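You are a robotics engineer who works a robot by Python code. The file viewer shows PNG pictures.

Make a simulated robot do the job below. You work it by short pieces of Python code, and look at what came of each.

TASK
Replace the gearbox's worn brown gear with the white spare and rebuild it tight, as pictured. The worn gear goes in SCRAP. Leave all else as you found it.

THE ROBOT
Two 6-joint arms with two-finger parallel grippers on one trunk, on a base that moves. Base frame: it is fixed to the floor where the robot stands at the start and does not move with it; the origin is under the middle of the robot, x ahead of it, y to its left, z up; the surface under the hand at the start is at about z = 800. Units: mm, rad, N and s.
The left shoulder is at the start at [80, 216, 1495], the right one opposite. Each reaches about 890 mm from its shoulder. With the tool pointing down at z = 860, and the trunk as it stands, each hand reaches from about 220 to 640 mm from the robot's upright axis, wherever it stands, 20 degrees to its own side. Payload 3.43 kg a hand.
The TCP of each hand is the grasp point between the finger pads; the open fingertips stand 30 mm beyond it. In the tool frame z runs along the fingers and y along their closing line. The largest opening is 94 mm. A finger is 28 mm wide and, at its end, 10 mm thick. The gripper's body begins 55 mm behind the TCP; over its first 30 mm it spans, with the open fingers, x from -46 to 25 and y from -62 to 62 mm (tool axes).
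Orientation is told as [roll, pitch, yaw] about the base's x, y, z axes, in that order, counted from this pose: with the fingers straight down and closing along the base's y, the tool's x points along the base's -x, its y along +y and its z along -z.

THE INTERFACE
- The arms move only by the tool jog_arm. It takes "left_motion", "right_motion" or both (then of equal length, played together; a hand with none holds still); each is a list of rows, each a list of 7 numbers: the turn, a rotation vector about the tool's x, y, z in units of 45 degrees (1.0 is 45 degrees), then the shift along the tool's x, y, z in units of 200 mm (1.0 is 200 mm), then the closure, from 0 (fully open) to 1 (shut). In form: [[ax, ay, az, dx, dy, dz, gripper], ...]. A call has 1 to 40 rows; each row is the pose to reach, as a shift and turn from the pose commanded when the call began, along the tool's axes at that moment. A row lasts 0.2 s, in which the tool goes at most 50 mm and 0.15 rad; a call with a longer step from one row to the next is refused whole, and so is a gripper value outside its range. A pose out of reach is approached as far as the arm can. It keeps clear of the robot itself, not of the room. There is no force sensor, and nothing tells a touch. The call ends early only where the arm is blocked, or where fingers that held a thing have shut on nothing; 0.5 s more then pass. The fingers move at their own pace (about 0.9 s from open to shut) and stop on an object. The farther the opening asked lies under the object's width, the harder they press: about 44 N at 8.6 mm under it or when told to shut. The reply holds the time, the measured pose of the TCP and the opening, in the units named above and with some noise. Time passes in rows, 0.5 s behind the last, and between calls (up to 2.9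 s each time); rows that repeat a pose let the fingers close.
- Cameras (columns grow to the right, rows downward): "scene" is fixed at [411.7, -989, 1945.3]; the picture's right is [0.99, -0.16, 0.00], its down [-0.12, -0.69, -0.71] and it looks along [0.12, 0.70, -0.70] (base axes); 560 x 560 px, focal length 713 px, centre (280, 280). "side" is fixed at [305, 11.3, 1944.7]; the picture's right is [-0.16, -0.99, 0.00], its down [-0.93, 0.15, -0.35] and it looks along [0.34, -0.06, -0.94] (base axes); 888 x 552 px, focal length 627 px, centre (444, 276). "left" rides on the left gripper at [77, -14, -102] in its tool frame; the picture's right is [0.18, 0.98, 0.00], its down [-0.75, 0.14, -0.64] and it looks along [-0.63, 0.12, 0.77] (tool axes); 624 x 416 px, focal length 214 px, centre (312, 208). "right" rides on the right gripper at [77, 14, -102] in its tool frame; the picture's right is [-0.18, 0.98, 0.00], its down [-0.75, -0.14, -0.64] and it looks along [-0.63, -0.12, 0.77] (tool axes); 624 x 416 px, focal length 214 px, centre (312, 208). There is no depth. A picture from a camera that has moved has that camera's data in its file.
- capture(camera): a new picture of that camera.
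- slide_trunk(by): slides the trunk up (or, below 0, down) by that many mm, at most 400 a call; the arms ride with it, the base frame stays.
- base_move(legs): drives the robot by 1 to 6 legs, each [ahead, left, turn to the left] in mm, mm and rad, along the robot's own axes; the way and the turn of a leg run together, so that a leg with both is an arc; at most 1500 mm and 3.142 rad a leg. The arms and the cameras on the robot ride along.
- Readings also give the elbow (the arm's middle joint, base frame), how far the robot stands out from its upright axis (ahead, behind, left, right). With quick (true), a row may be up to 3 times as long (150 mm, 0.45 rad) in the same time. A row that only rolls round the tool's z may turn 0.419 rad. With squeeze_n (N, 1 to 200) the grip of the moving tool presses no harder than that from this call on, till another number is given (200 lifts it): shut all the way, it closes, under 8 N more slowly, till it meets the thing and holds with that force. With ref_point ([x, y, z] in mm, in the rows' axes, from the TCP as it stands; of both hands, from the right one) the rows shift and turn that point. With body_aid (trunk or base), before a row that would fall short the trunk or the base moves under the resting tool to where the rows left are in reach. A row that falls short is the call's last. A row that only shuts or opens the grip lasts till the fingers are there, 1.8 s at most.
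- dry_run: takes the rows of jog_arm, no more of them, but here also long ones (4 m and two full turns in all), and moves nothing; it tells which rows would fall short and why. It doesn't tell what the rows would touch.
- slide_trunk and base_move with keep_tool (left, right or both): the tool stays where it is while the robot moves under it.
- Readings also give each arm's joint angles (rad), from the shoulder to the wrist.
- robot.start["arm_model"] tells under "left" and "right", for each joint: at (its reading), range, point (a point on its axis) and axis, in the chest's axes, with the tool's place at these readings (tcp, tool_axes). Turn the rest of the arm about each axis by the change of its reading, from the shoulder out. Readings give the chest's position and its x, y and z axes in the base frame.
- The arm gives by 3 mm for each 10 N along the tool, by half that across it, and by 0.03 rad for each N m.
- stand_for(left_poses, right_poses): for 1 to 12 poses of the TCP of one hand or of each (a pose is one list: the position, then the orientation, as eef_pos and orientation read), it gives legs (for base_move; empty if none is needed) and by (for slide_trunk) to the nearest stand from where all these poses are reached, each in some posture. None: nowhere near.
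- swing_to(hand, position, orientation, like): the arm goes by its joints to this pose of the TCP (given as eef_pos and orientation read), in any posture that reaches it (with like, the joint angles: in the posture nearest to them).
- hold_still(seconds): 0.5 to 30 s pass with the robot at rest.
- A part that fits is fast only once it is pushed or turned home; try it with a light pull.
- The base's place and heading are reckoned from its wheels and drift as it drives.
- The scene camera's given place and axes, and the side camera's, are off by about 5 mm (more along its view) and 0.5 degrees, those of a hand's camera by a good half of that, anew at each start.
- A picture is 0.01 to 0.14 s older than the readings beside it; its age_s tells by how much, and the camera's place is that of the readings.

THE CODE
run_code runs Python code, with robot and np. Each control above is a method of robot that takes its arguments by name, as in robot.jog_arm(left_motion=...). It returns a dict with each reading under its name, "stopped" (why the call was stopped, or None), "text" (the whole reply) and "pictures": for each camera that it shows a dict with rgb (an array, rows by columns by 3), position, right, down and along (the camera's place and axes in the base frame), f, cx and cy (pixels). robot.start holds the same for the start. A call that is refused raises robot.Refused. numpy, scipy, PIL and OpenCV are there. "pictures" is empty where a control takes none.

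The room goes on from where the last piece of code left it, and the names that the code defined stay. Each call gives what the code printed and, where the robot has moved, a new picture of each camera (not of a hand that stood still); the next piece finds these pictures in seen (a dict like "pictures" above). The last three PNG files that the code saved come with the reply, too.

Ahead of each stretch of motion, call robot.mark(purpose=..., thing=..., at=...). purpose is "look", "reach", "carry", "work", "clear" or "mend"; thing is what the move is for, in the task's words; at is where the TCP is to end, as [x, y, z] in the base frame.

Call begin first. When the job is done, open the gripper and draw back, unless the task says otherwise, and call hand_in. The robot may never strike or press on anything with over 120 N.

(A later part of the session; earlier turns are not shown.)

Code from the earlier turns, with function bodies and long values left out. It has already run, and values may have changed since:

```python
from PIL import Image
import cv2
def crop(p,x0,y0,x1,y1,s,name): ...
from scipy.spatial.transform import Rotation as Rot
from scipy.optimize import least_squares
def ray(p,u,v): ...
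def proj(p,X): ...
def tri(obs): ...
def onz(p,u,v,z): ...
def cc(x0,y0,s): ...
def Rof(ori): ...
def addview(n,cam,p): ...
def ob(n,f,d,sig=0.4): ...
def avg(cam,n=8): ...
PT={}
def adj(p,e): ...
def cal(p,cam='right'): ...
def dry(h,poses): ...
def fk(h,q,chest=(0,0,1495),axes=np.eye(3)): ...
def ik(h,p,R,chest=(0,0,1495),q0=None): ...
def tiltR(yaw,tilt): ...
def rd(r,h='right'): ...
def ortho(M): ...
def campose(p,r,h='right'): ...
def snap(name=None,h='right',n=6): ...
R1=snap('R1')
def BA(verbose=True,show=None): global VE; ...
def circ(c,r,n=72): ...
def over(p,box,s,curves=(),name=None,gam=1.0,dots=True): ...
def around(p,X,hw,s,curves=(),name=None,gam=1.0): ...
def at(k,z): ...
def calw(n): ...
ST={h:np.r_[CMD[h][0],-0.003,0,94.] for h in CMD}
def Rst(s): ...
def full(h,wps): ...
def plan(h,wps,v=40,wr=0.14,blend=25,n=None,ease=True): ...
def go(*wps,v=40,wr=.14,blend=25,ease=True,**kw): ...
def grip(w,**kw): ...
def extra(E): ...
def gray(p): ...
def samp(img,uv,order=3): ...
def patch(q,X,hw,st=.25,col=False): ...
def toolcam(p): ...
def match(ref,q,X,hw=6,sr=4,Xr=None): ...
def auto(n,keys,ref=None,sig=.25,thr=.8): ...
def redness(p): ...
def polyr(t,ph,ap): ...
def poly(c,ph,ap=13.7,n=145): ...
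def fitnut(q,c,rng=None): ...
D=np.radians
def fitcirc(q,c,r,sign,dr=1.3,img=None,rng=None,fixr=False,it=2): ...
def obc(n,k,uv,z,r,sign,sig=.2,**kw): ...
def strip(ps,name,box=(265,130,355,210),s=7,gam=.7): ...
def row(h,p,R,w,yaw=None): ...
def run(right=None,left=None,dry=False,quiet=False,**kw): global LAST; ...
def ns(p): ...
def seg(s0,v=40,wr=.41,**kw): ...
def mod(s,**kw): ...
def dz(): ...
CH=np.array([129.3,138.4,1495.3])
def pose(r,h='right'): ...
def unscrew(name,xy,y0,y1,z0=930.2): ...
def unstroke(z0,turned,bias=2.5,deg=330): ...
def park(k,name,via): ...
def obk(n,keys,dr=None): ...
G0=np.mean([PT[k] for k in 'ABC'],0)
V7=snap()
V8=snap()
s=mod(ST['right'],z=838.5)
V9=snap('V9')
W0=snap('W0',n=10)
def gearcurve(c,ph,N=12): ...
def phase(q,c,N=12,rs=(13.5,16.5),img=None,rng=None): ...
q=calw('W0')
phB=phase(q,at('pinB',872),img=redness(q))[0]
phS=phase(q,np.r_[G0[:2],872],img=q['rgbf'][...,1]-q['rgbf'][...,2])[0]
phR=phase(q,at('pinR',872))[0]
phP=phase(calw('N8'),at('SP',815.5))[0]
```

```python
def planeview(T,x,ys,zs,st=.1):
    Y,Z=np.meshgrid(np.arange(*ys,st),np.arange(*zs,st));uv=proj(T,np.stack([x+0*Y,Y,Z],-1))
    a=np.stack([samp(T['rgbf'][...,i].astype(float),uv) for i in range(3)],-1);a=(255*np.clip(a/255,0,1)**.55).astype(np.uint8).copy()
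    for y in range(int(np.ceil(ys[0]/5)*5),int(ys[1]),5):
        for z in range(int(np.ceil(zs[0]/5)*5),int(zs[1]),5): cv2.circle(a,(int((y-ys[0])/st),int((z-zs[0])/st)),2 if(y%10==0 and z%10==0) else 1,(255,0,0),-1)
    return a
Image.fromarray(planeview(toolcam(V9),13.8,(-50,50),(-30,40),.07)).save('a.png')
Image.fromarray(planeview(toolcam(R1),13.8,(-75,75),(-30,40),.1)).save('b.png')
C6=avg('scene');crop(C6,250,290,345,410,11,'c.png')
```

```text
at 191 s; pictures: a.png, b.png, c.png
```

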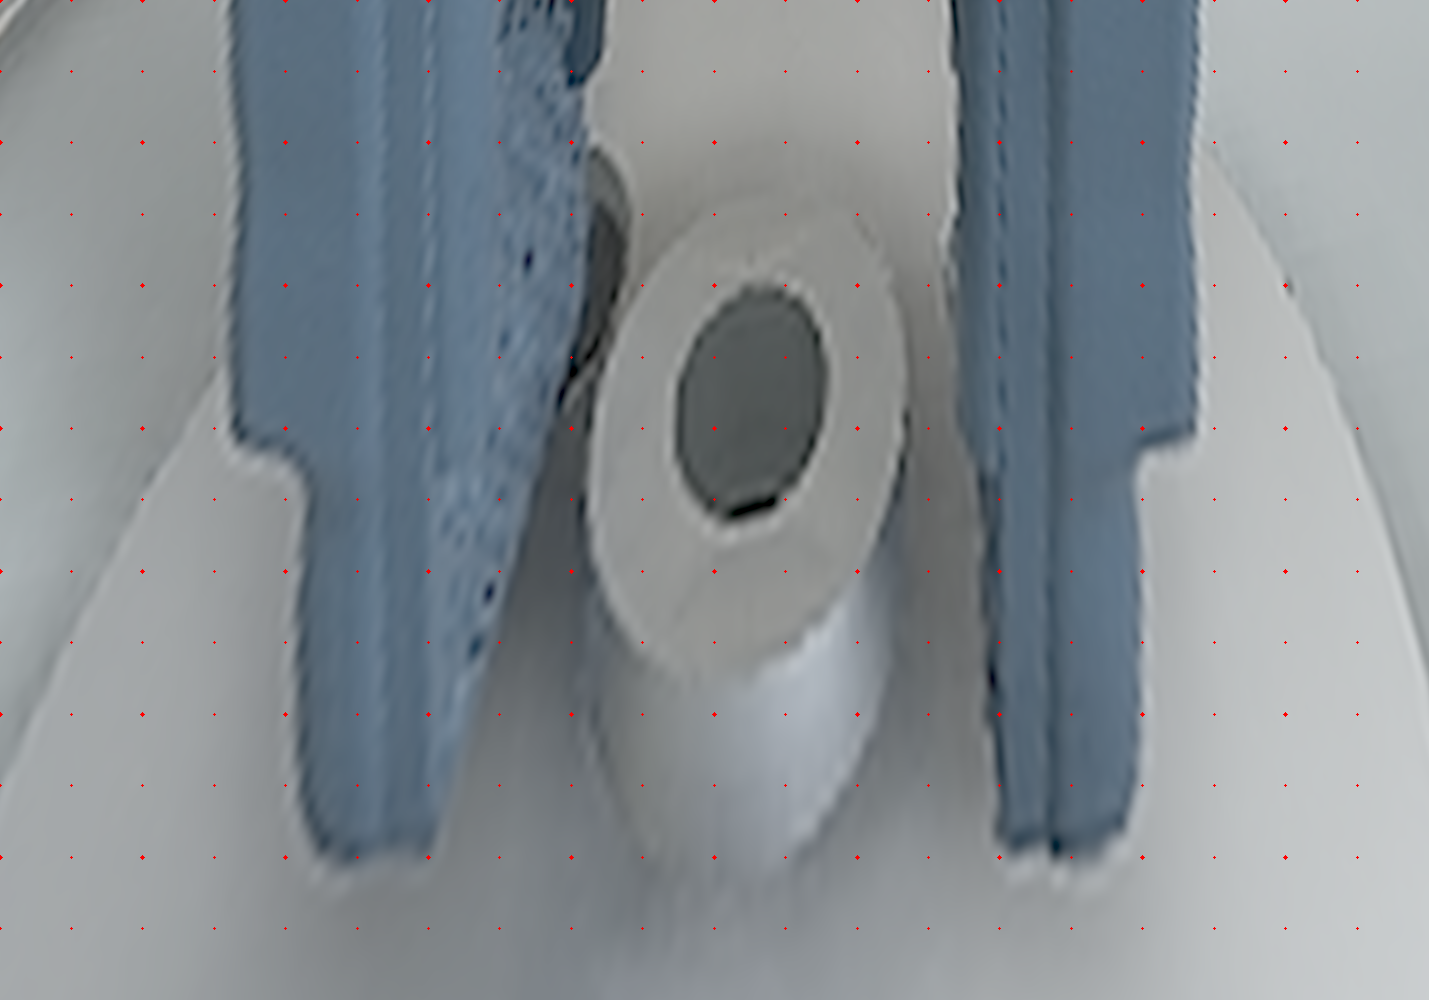

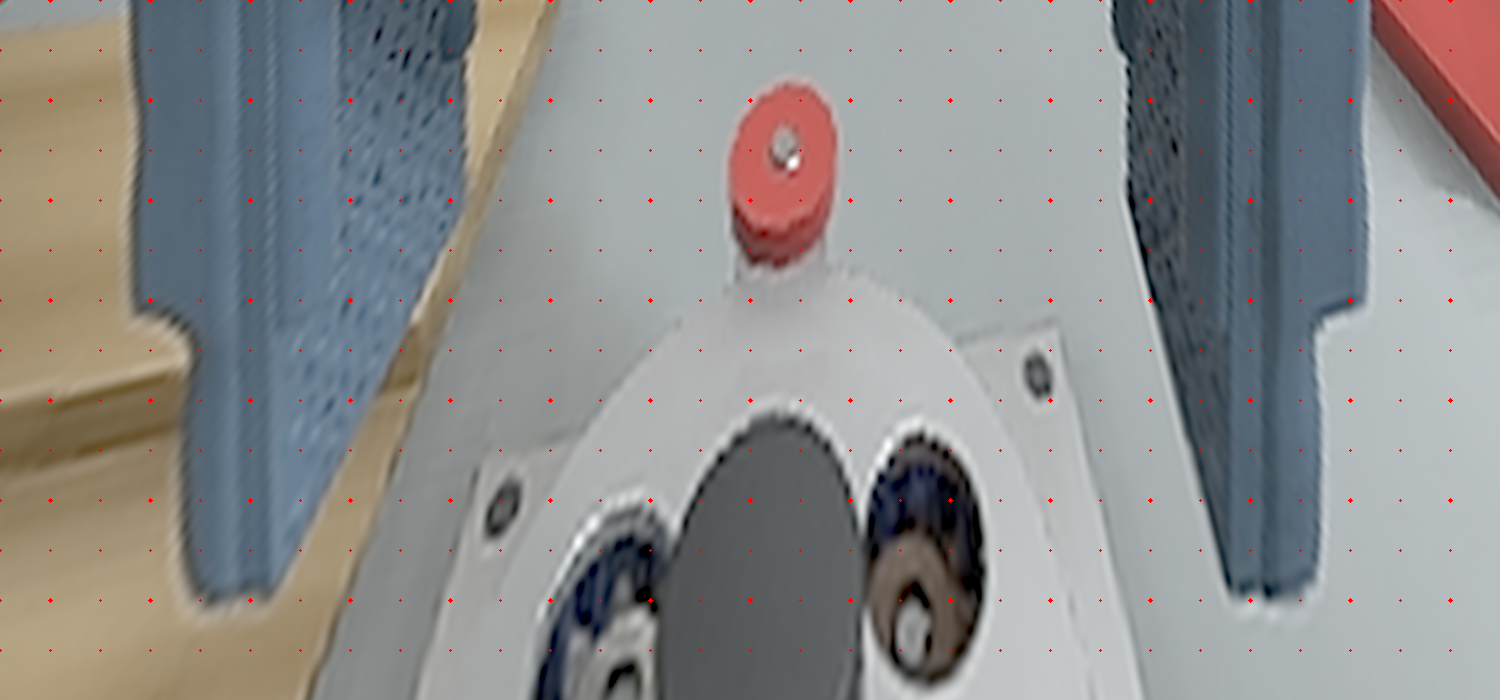

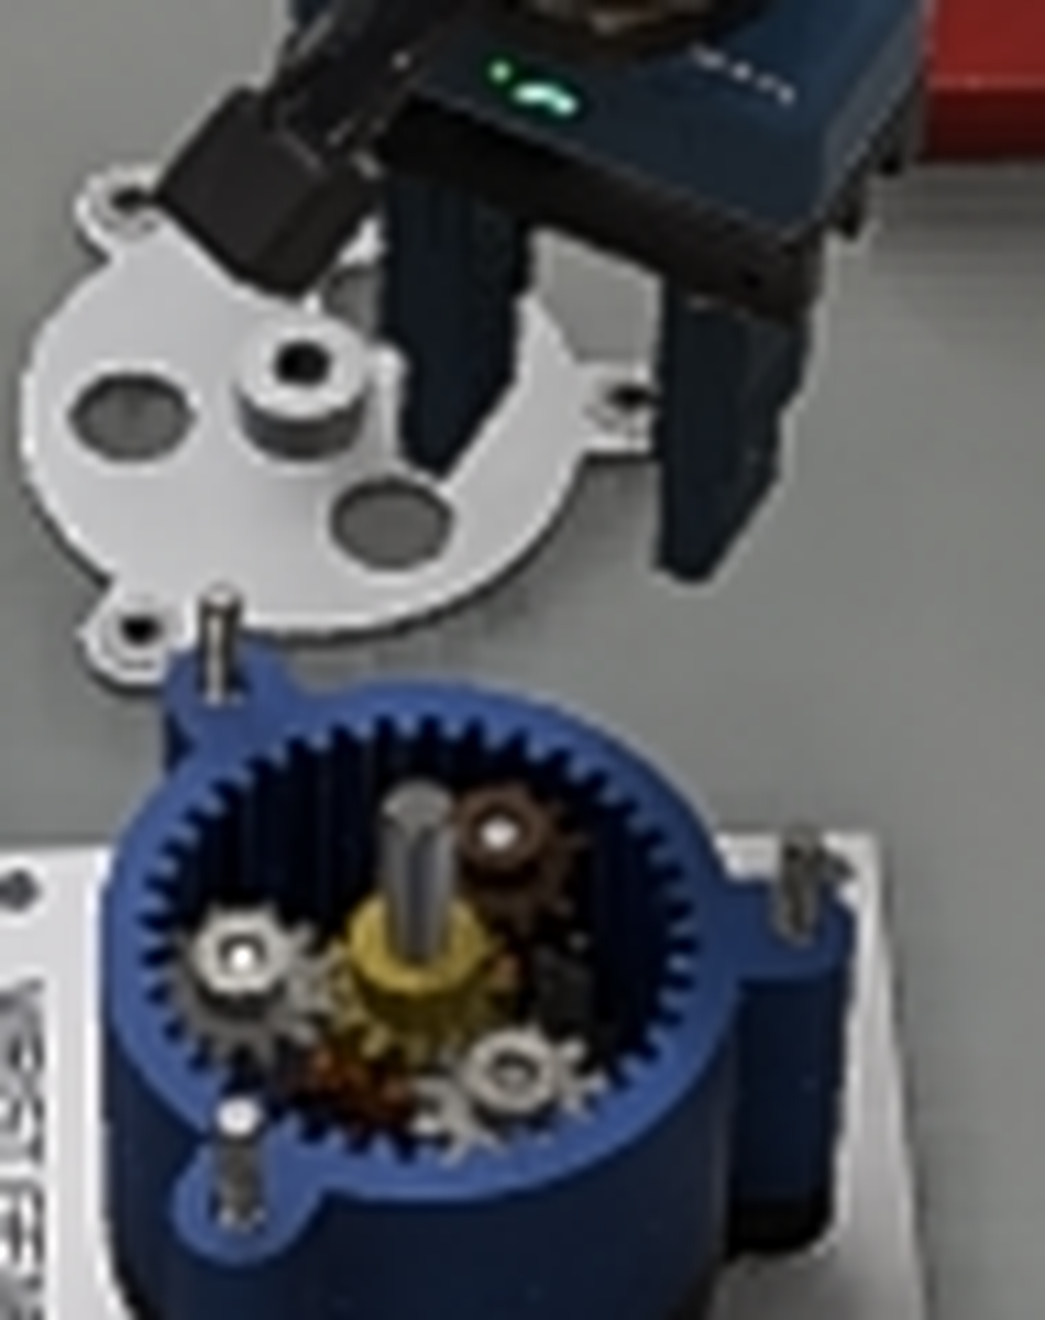

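```python
G0=np.mean([PT[k] for k in 'ABC'],0)
def feat(q,k,dr=None):
    X=PT[k]
    if k[0]=='s': a=(4.4,1,2)
    elif k[0]=='w': a=(12.1,1,1.5)
    elif k[:3]=='pin': a=(2.55,-1,1.2)
    elif k=='SP': a=(4.25,1,1.5)
    elif k=='hole': a=(8.45,1,2.5)
    elif k=='SH': a=(4.55,-1,1.2)
    else: a=(3.05,-1,1.2)
    c,r,e=fitcirc(q,X,a[0],a[1],dr=dr or a[2],it=3);return c,abs(r-a[0])<.25 and e<.16
def loc(p,keys,man={},verbose=True):
    q=cal(p);O=[]
    for k in keys:
        u,v=proj(q,PT[k])
        if not(6<u<618 and 6<v<400): continue
        c,ok=feat(q,k)
        if ok: O.append((k,proj(q,c)))
    O+=[(k,np.array(v)) for k,v in man.items()]
    X=np.array([PT[k] for k,_ in O]);U=np.array([u for _,u in O])
    def mk(e):
        R=Rot.from_rotvec(e[3:]).as_matrix();z=dict(q);z['tcp']=p['tcp']+e[:3];z['position']=z['tcp']+R@(q['position']-p['tcp']);z['R']=R@p['R']
        for a in('right','down','along'): z[a]=R@q[a]
        return z
    o=least_squares(lambda e:np.r_[((proj(mk(e),X)-U)/.25).ravel(),e/[.8,.8,.5,.001,.001,.0015]],np.zeros(6),loss='soft_l1',f_scale=2)
    z=mk(o.x)
    if verbose: print('vis tcp',z['tcp'],'d',o.x*[1,1,1,1e3,1e3,1e3],{k:(proj(z,PT[k])-u).round(1).tolist() for k,u in O})
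    return z
aB=np.arctan2(*(PT['pinB']-G0)[1::-1]);dirB=np.array([np.cos(aB),np.sin(aB)])
TG=PT['pinB'][:2]-6.2*dirB;print(TG,np.degrees(aB),np.linalg.norm(TG-G0[:2]))
go(dict(p=(TG[0]+1.5,TG[1]+1,938),yaw=aB,w=19),dict(p=(TG[0]+.8,TG[1],923)),v=25,blend=12)
W1=snap('W1');q=loc(W1,['sNL','sFL','sFR','A','B','pinR','pinN'])
over(q,(170,0,450,215),5,[PT[k] for k in['pinB','pinN','pinR','SH','A','B','C']]+[circ(at('pinB',884),8),circ(np.r_[G0[:2],885],11),circ(np.r_[G0[:2],889],43,200)],'a.png',.6)
```

```text
[ 585.11 -172.1 ] 51.80853312828431 23.602922290437338
t 193.0 cmd [ 585.91 -172.1   923.  ] 51.8 fk-cmd [-1.35 -0.12 -0.57] eef-cmd [-0.81  0.2  -1.1 ] mrad [-0.6 -1.9  3.1] w 17.9 j7 -1.154 [129.7, 138.4, 1495.3]
vis tcp [ 584.09 -172.35  922.42] d [-0.47 -0.13 -0.01  0.02  0.56  0.08] {'sNL': [0.1, -0.1], 'sFR': [0.1, -0.2], 'pinR': [-0.1, 0.1], 'pinN': [-0.0, 0.1]}
a.png origin 170 0 scale 5
at 193 s; pictures: scene, right, side, a.png
```

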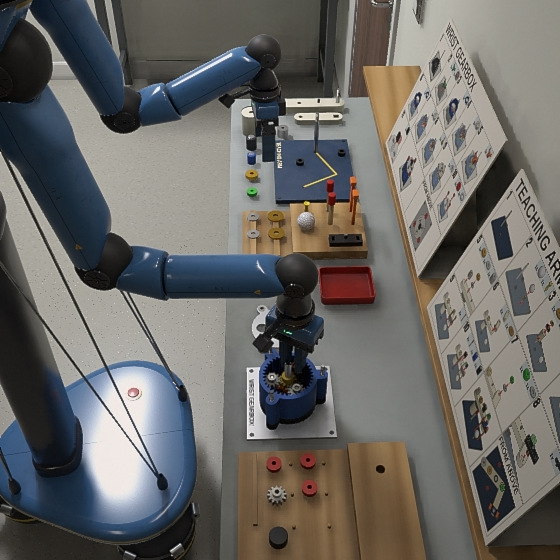

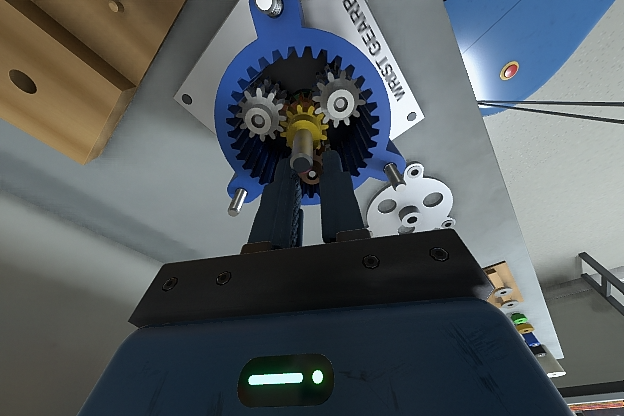

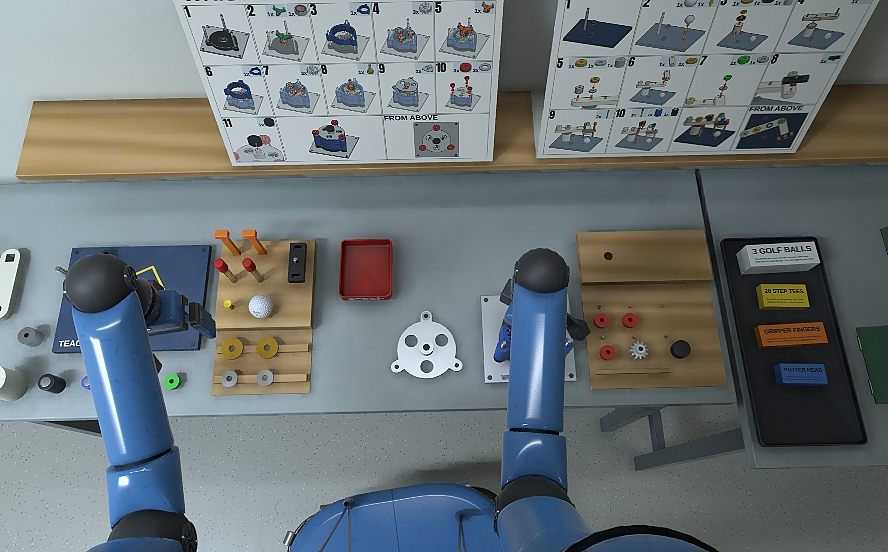

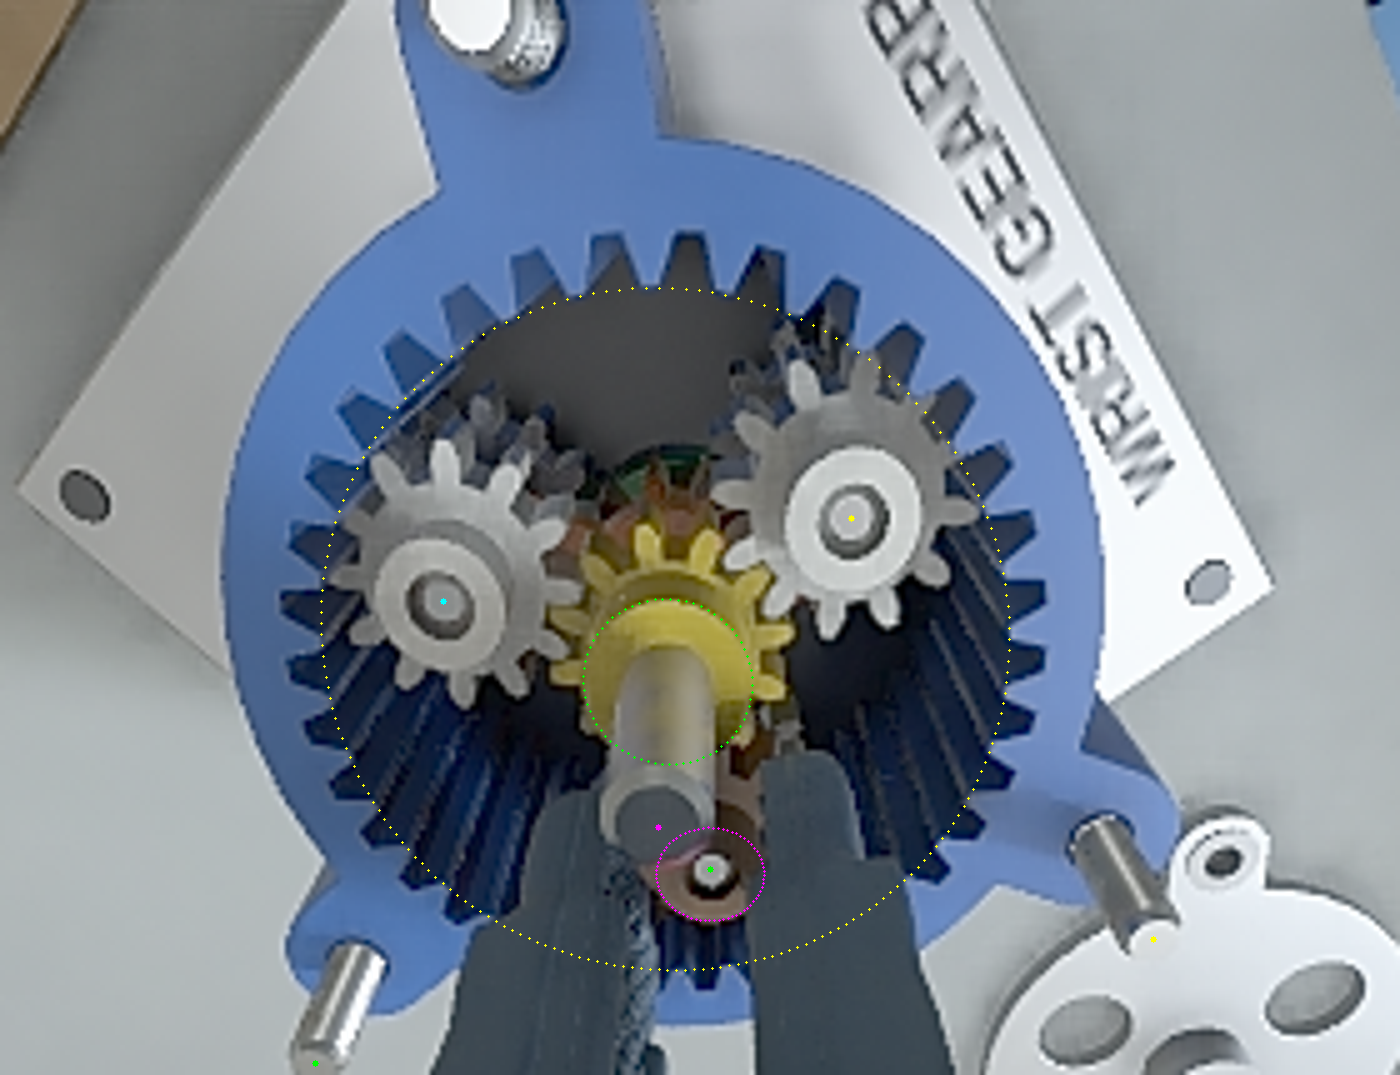

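```python
GK=['sNL','sFR','pinR','pinN']
e=TG-q['tcp'][:2];xy=ST['right'][:2]+e
go(dict(p=(*xy,920.5)),dict(z=912),v=4,blend=1)
W2=snap('W2');q=loc(W2,GK)
if dz()<1.2:
    e=TG-q['tcp'][:2];xy=ST['right'][:2]+.7*e;print(e)
    go(dict(p=(*xy,907.3)),v=3)
    W3=snap('W3');q=loc(W3,GK)
over(q,(235,80,385,225),8,[PT['pinB'],circ(at('pinB',884),8),circ(np.r_[G0[:2],885],11)],'a.png',.55)
```

```text
t 194.5 cmd [ 586.94 -171.85  912.  ] 51.8 fk-cmd [-0.35 -0.48  0.38] eef-cmd [ 0.56 -0.55 -0.9 ] mrad [-0.6 -1.9  2.1] w 17.9 j7 -1.152 [129.8, 138.4, 1495.3]
vis tcp [ 586.15 -172.56  912.38] d [-0.43 -0.22 -0.    0.02  0.52  0.77] {'sNL': [0.1, -0.2], 'sFR': [0.1, -0.1], 'pinR': [-0.1, 0.0], 'pinN': [-0.0, 0.1]}
[-1.04  0.45]
t 195.6 cmd [ 586.21 -171.54  907.3 ] 51.8 fk-cmd [-0.63 -0.55  0.48] eef-cmd [-0.91 -0.36 -1.1 ] mrad [-0.6 -1.9  2.1] w 17.9 j7 -1.152 [129.8, 138.4, 1495.3]
vis tcp [ 585.07 -172.23  907.84] d [-0.51 -0.15  0.06 -0.    0.57  0.8 ] {'sNL': [0.1, -0.2], 'sFR': [0.1, -0.1], 'pinR': [-0.1, 0.2]}
a.png origin 235 80 scale 8
at 196 s; pictures: scene, right, side, a.png
```

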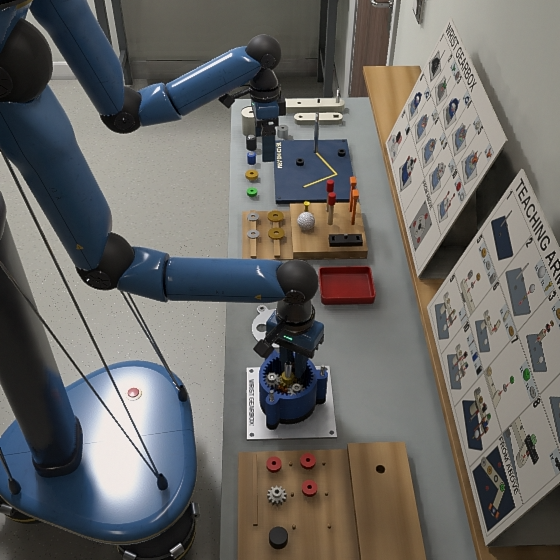

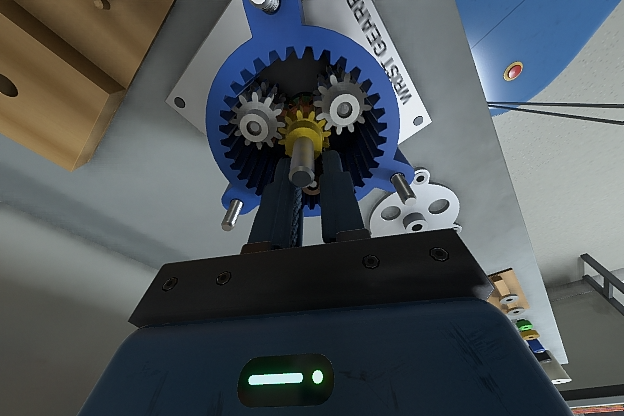

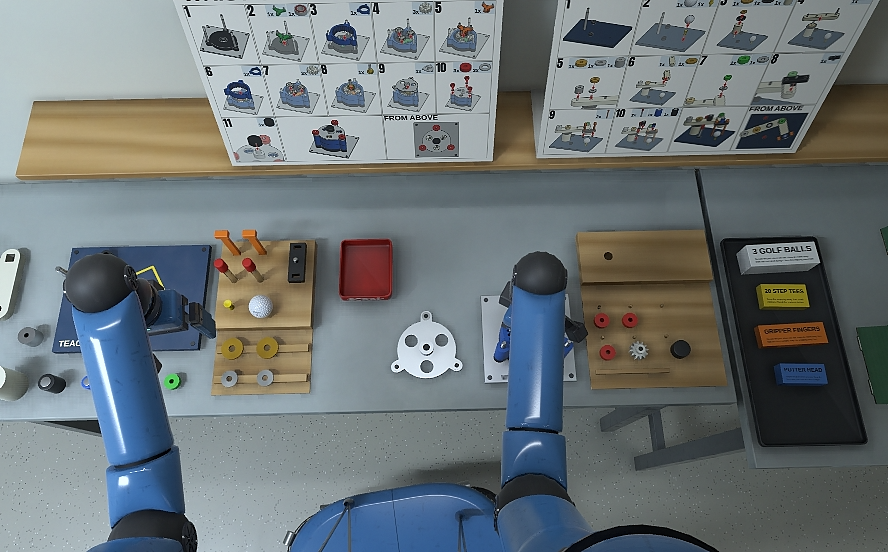

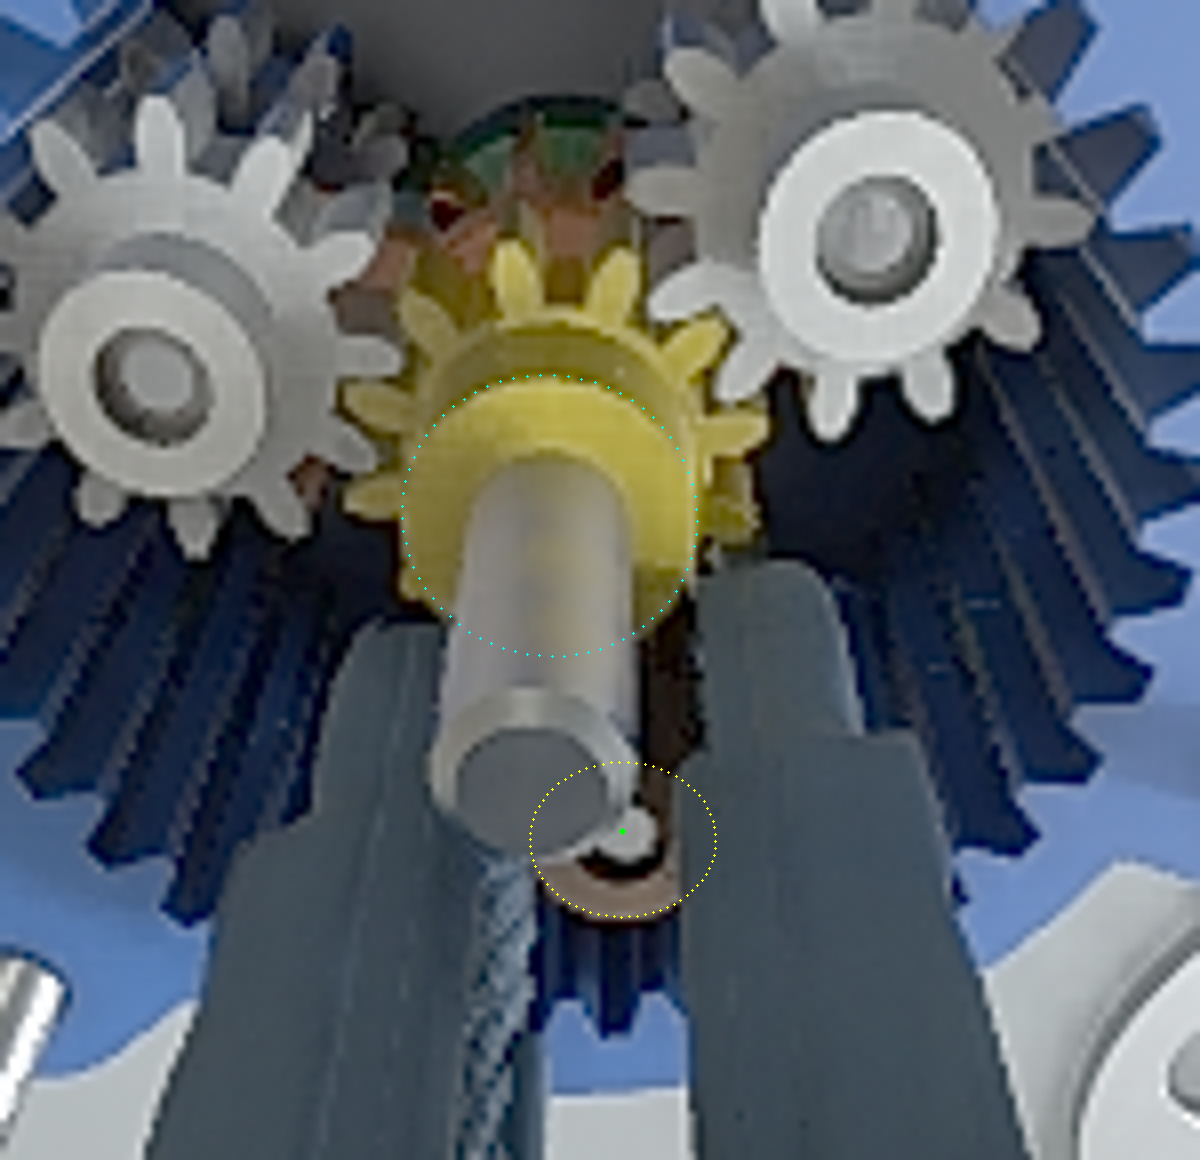

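```python
grip(0)
W4=snap('W4');q4=loc(W4,GK)
robot.mark(purpose='carry',thing="worn brown gear",at=[745,88,853])
go(dict(z=916),v=3)
W5=snap('W5');q=loc(W5,GK)
cs=[PT['pinB'],PT['pinR'],PT['pinN'],PT['SH'],circ(np.r_[G0[:2],885],11)]
Image.fromarray(np.hstack([over(z,(225,60,385,225),5,cs,None,.55) for z in(q4,q)])).save('a.png')
```

```text
t 196.4 cmd [ 586.21 -171.54  907.3 ] 51.8 fk-cmd [-1.08 -0.43 -0.16] eef-cmd [-0.71 -0.46 -1.5 ] mrad [-0.1  0.1  2.1] w 14.5 j7 -1.152 [129.8, 138.4, 1495.3]
vis tcp [ 585.37 -172.28  907.05] d [ 0.24 -0.31 -0.09 -0.29  0.14  0.8 ] {'sNL': [-0.0, -0.2], 'sFR': [0.0, -0.0], 'pinR': [-0.0, 0.1]}
t 197.7 cmd [ 586.21 -171.54  916.  ] 51.8 fk-cmd [-1.19 -0.4  -0.07] eef-cmd [ 0.49 -0.26 -0.7 ] mrad [-0.1  0.1  2.1] w 14.5 j7 -1.152 [129.9, 138.3, 1495.3]
vis tcp [ 584.9  -172.25  915.56] d [-0.12 -0.31 -0.37  0.11  0.35  0.75] {'sNL': [0.0, -0.2], 'sFR': [0.2, -0.0], 'pinR': [-0.1, -0.0], 'pinN': [-0.0, 0.1]}
at 198 s; pictures: scene, right, side, a.png
```

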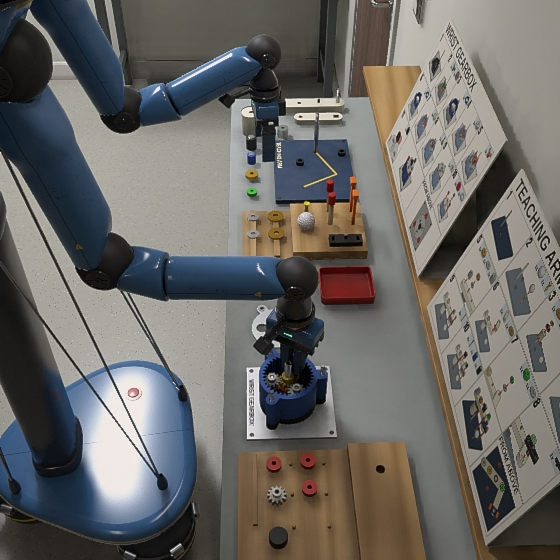

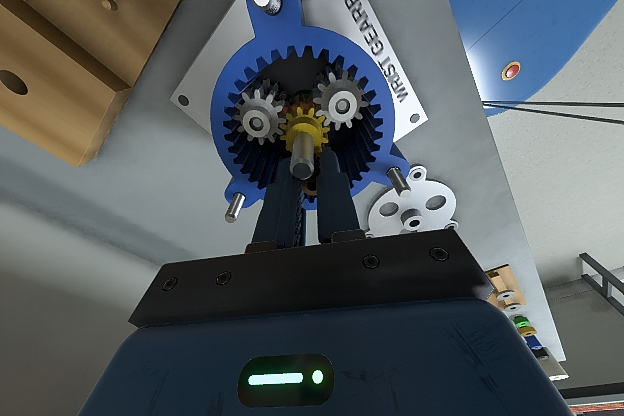

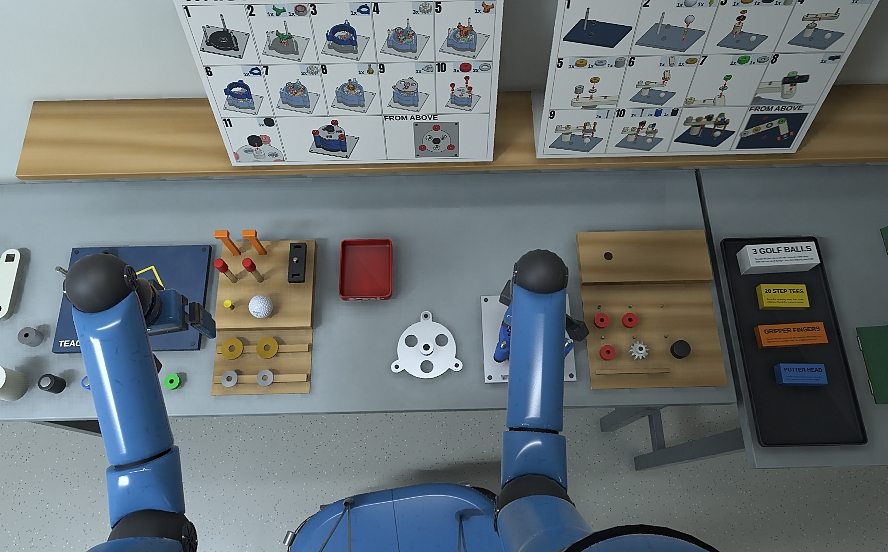

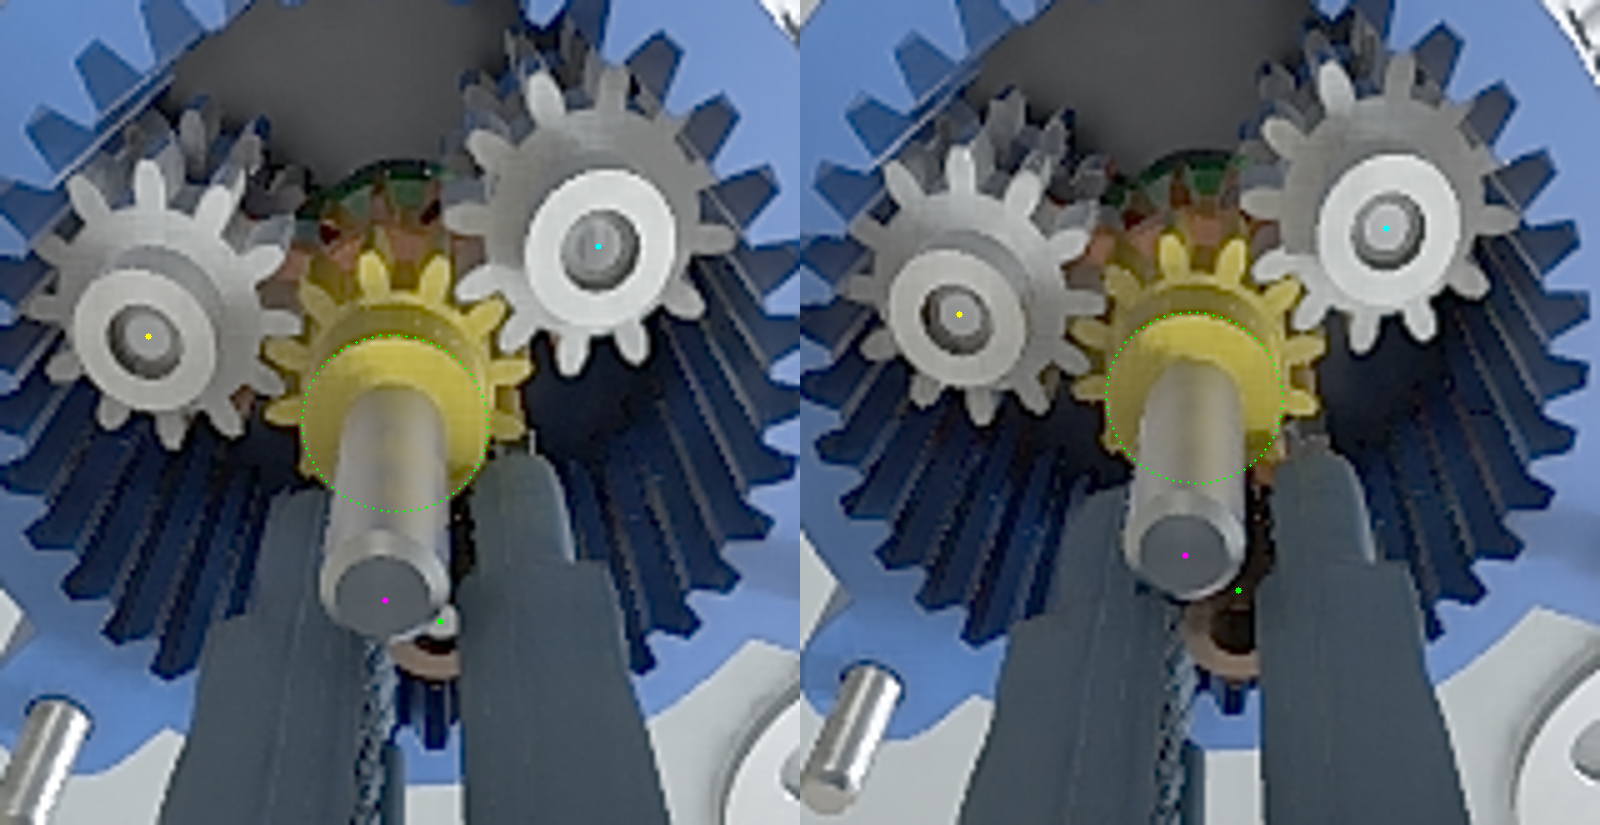

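```python
go(dict(z=942),v=6)
W6=snap('W6');q=loc(W6,GK)
over(q,(215,30,395,225),6,cs,'a.png',.55)
for t in(.15,.2,.25,.3): print(t,ik('right',np.array([728,81,850]),tiltR(.29,t),CH))
tb=plan('right',[dict(p=(592,-163,975)),dict(p=(700,40,950),yaw=.35,tilt=.2),dict(p=(728,81,900),yaw=.29,tilt=.25),dict(z=856)],blend=30)
run(tb,dry=True)
```

```text
t 199.3 cmd [ 586.21 -171.54  942.  ] 51.8 fk-cmd [ 0.19 -0.75  0.91] eef-cmd [0.59 0.44 0.6 ] mrad [-0.6 -1.9  2.1] w 14.5 j7 -1.152 [129.8, 138.4, 1495.3]
vis tcp [ 585.89 -172.42  941.96] d [-0.51 -0.14 -0.95  0.11  0.22  1.14] {'sNL': [-0.1, -0.2], 'sFR': [0.3, -0.0], 'pinR': [-0.0, 0.1], 'pinN': [-0.1, -0.1]}
a.png origin 215 30 scale 6
0.15 (array([-0.3 ,  0.62,  0.  ,  0.51, -0.  , -0.98,  0.01]), np.float64(3.484391663858856e-11))
0.2 (array([-0.3 ,  0.56,  0.  ,  0.62, -0.  , -0.97,  0.01]), np.float64(2.4190175418438775e-13))
0.25 (array([-0.3 ,  0.51,  0.  ,  0.7 , -0.  , -0.95,  0.01]), np.float64(3.3876017633491776e-13))
0.3 (array([-0.3 ,  0.47,  0.  ,  0.76, -0.  , -0.92,  0.01]), np.float64(4.095060782639508e-13))
every row is in reach
at 199 s; pictures: scene, right, side, a.png
```

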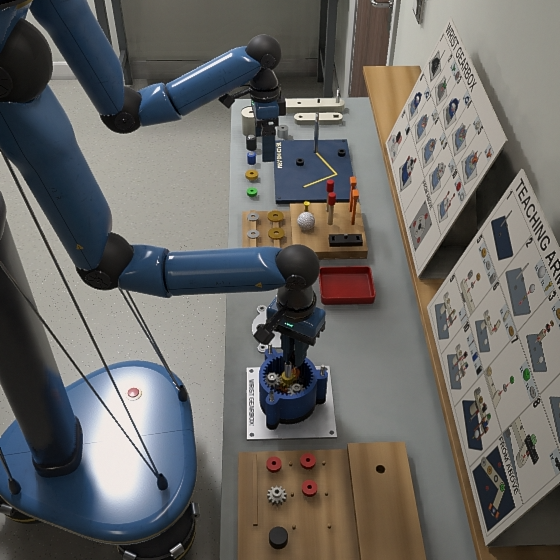

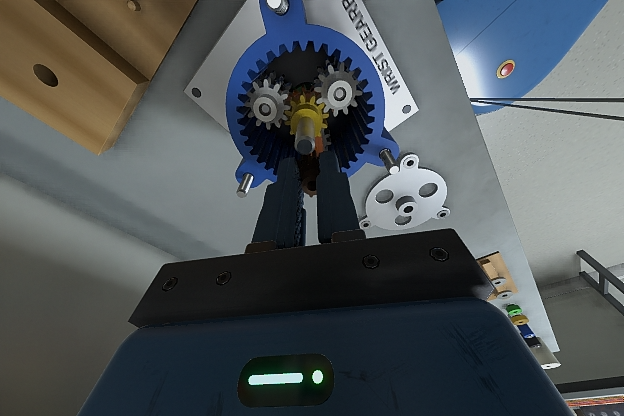

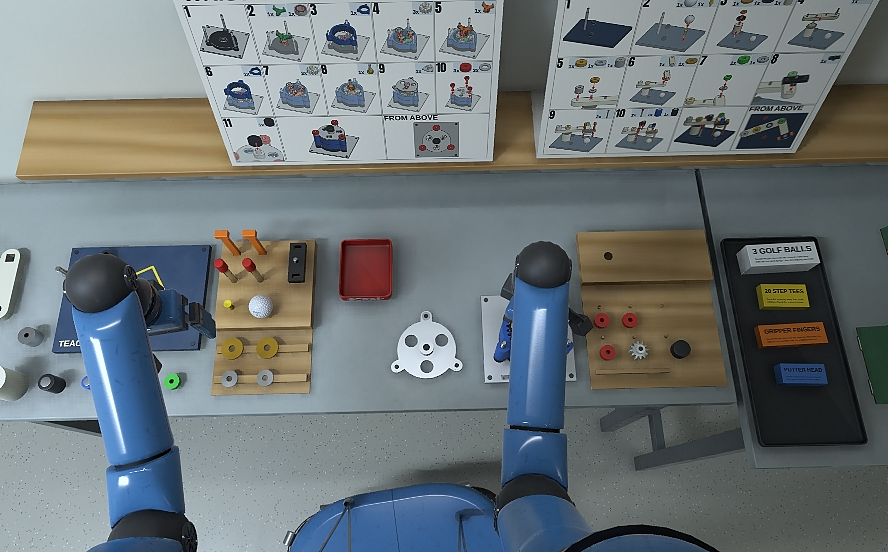

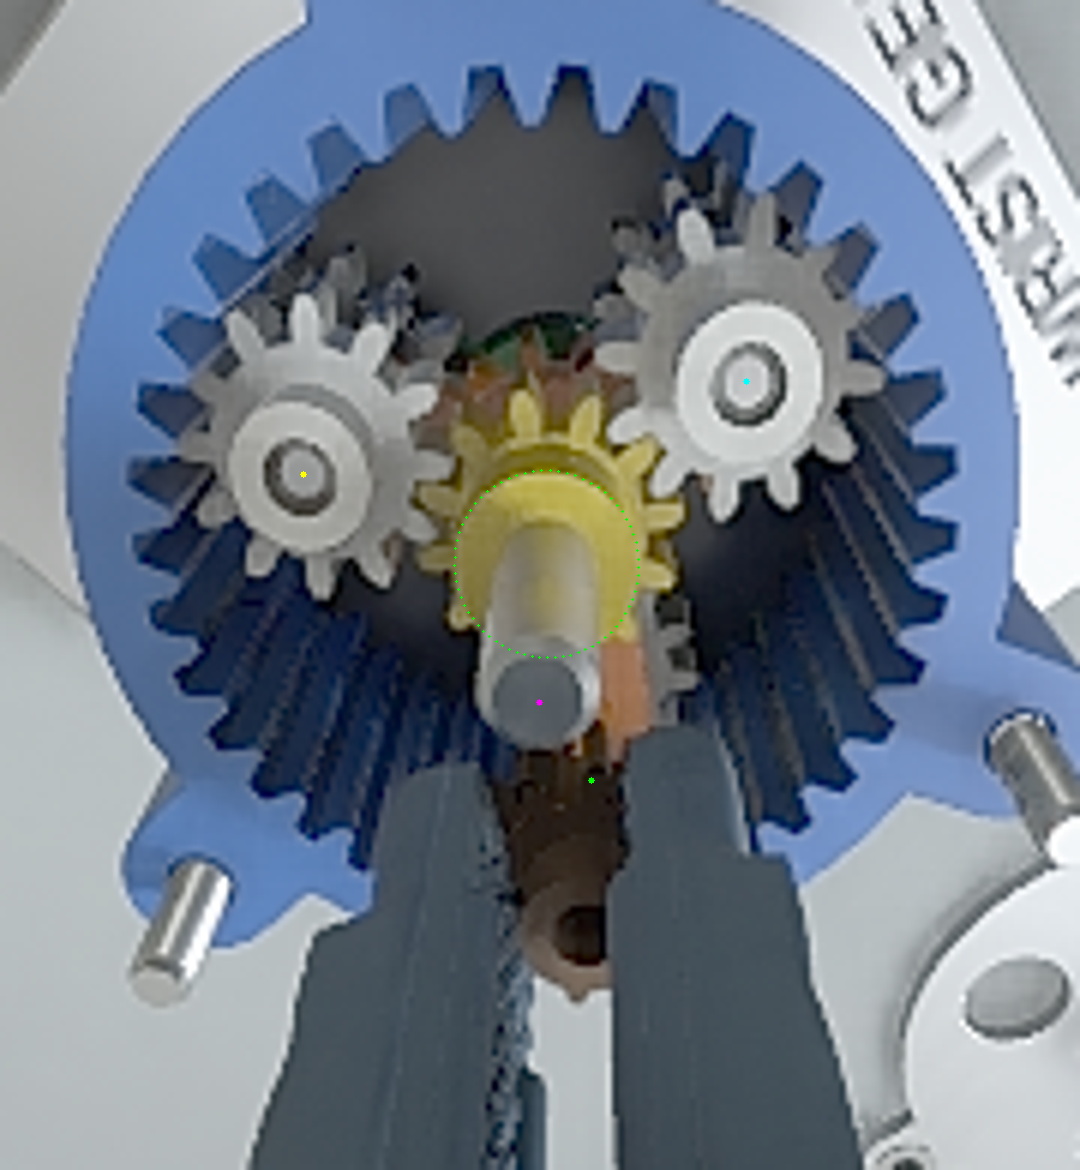

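```python
robot.mark(purpose='carry',thing="worn brown gear",at=[735,85,849])
go(dict(p=(592,-163,975)),dict(p=(705,45,950),yaw=.35,tilt=.14),dict(p=(735,85,900),yaw=.29,tilt=.18),dict(z=853),blend=30)
X0=snap();print(X0['tcp'])
q=cal(X0);over(q,(170,60,450,240),5,[],'a.png',.7)
S5=avg('side');crop(S5,490,275,585,375,12,'b.png')
```

```text
t 202.2 cmd [735.  85. 853.] 16.6 fk-cmd [-0.51 -1.88  0.28] eef-cmd [ 0.6 -0.8 -0.2] mrad [ 4.5 -2.7 -0.8] w 14.5 j7 0.005 [130.0, 138.5, 1495.3]
[734.49  83.12 853.28]
a.png origin 170 60 scale 5
at 202 s; pictures: scene, right, side, a.png, b.png
```

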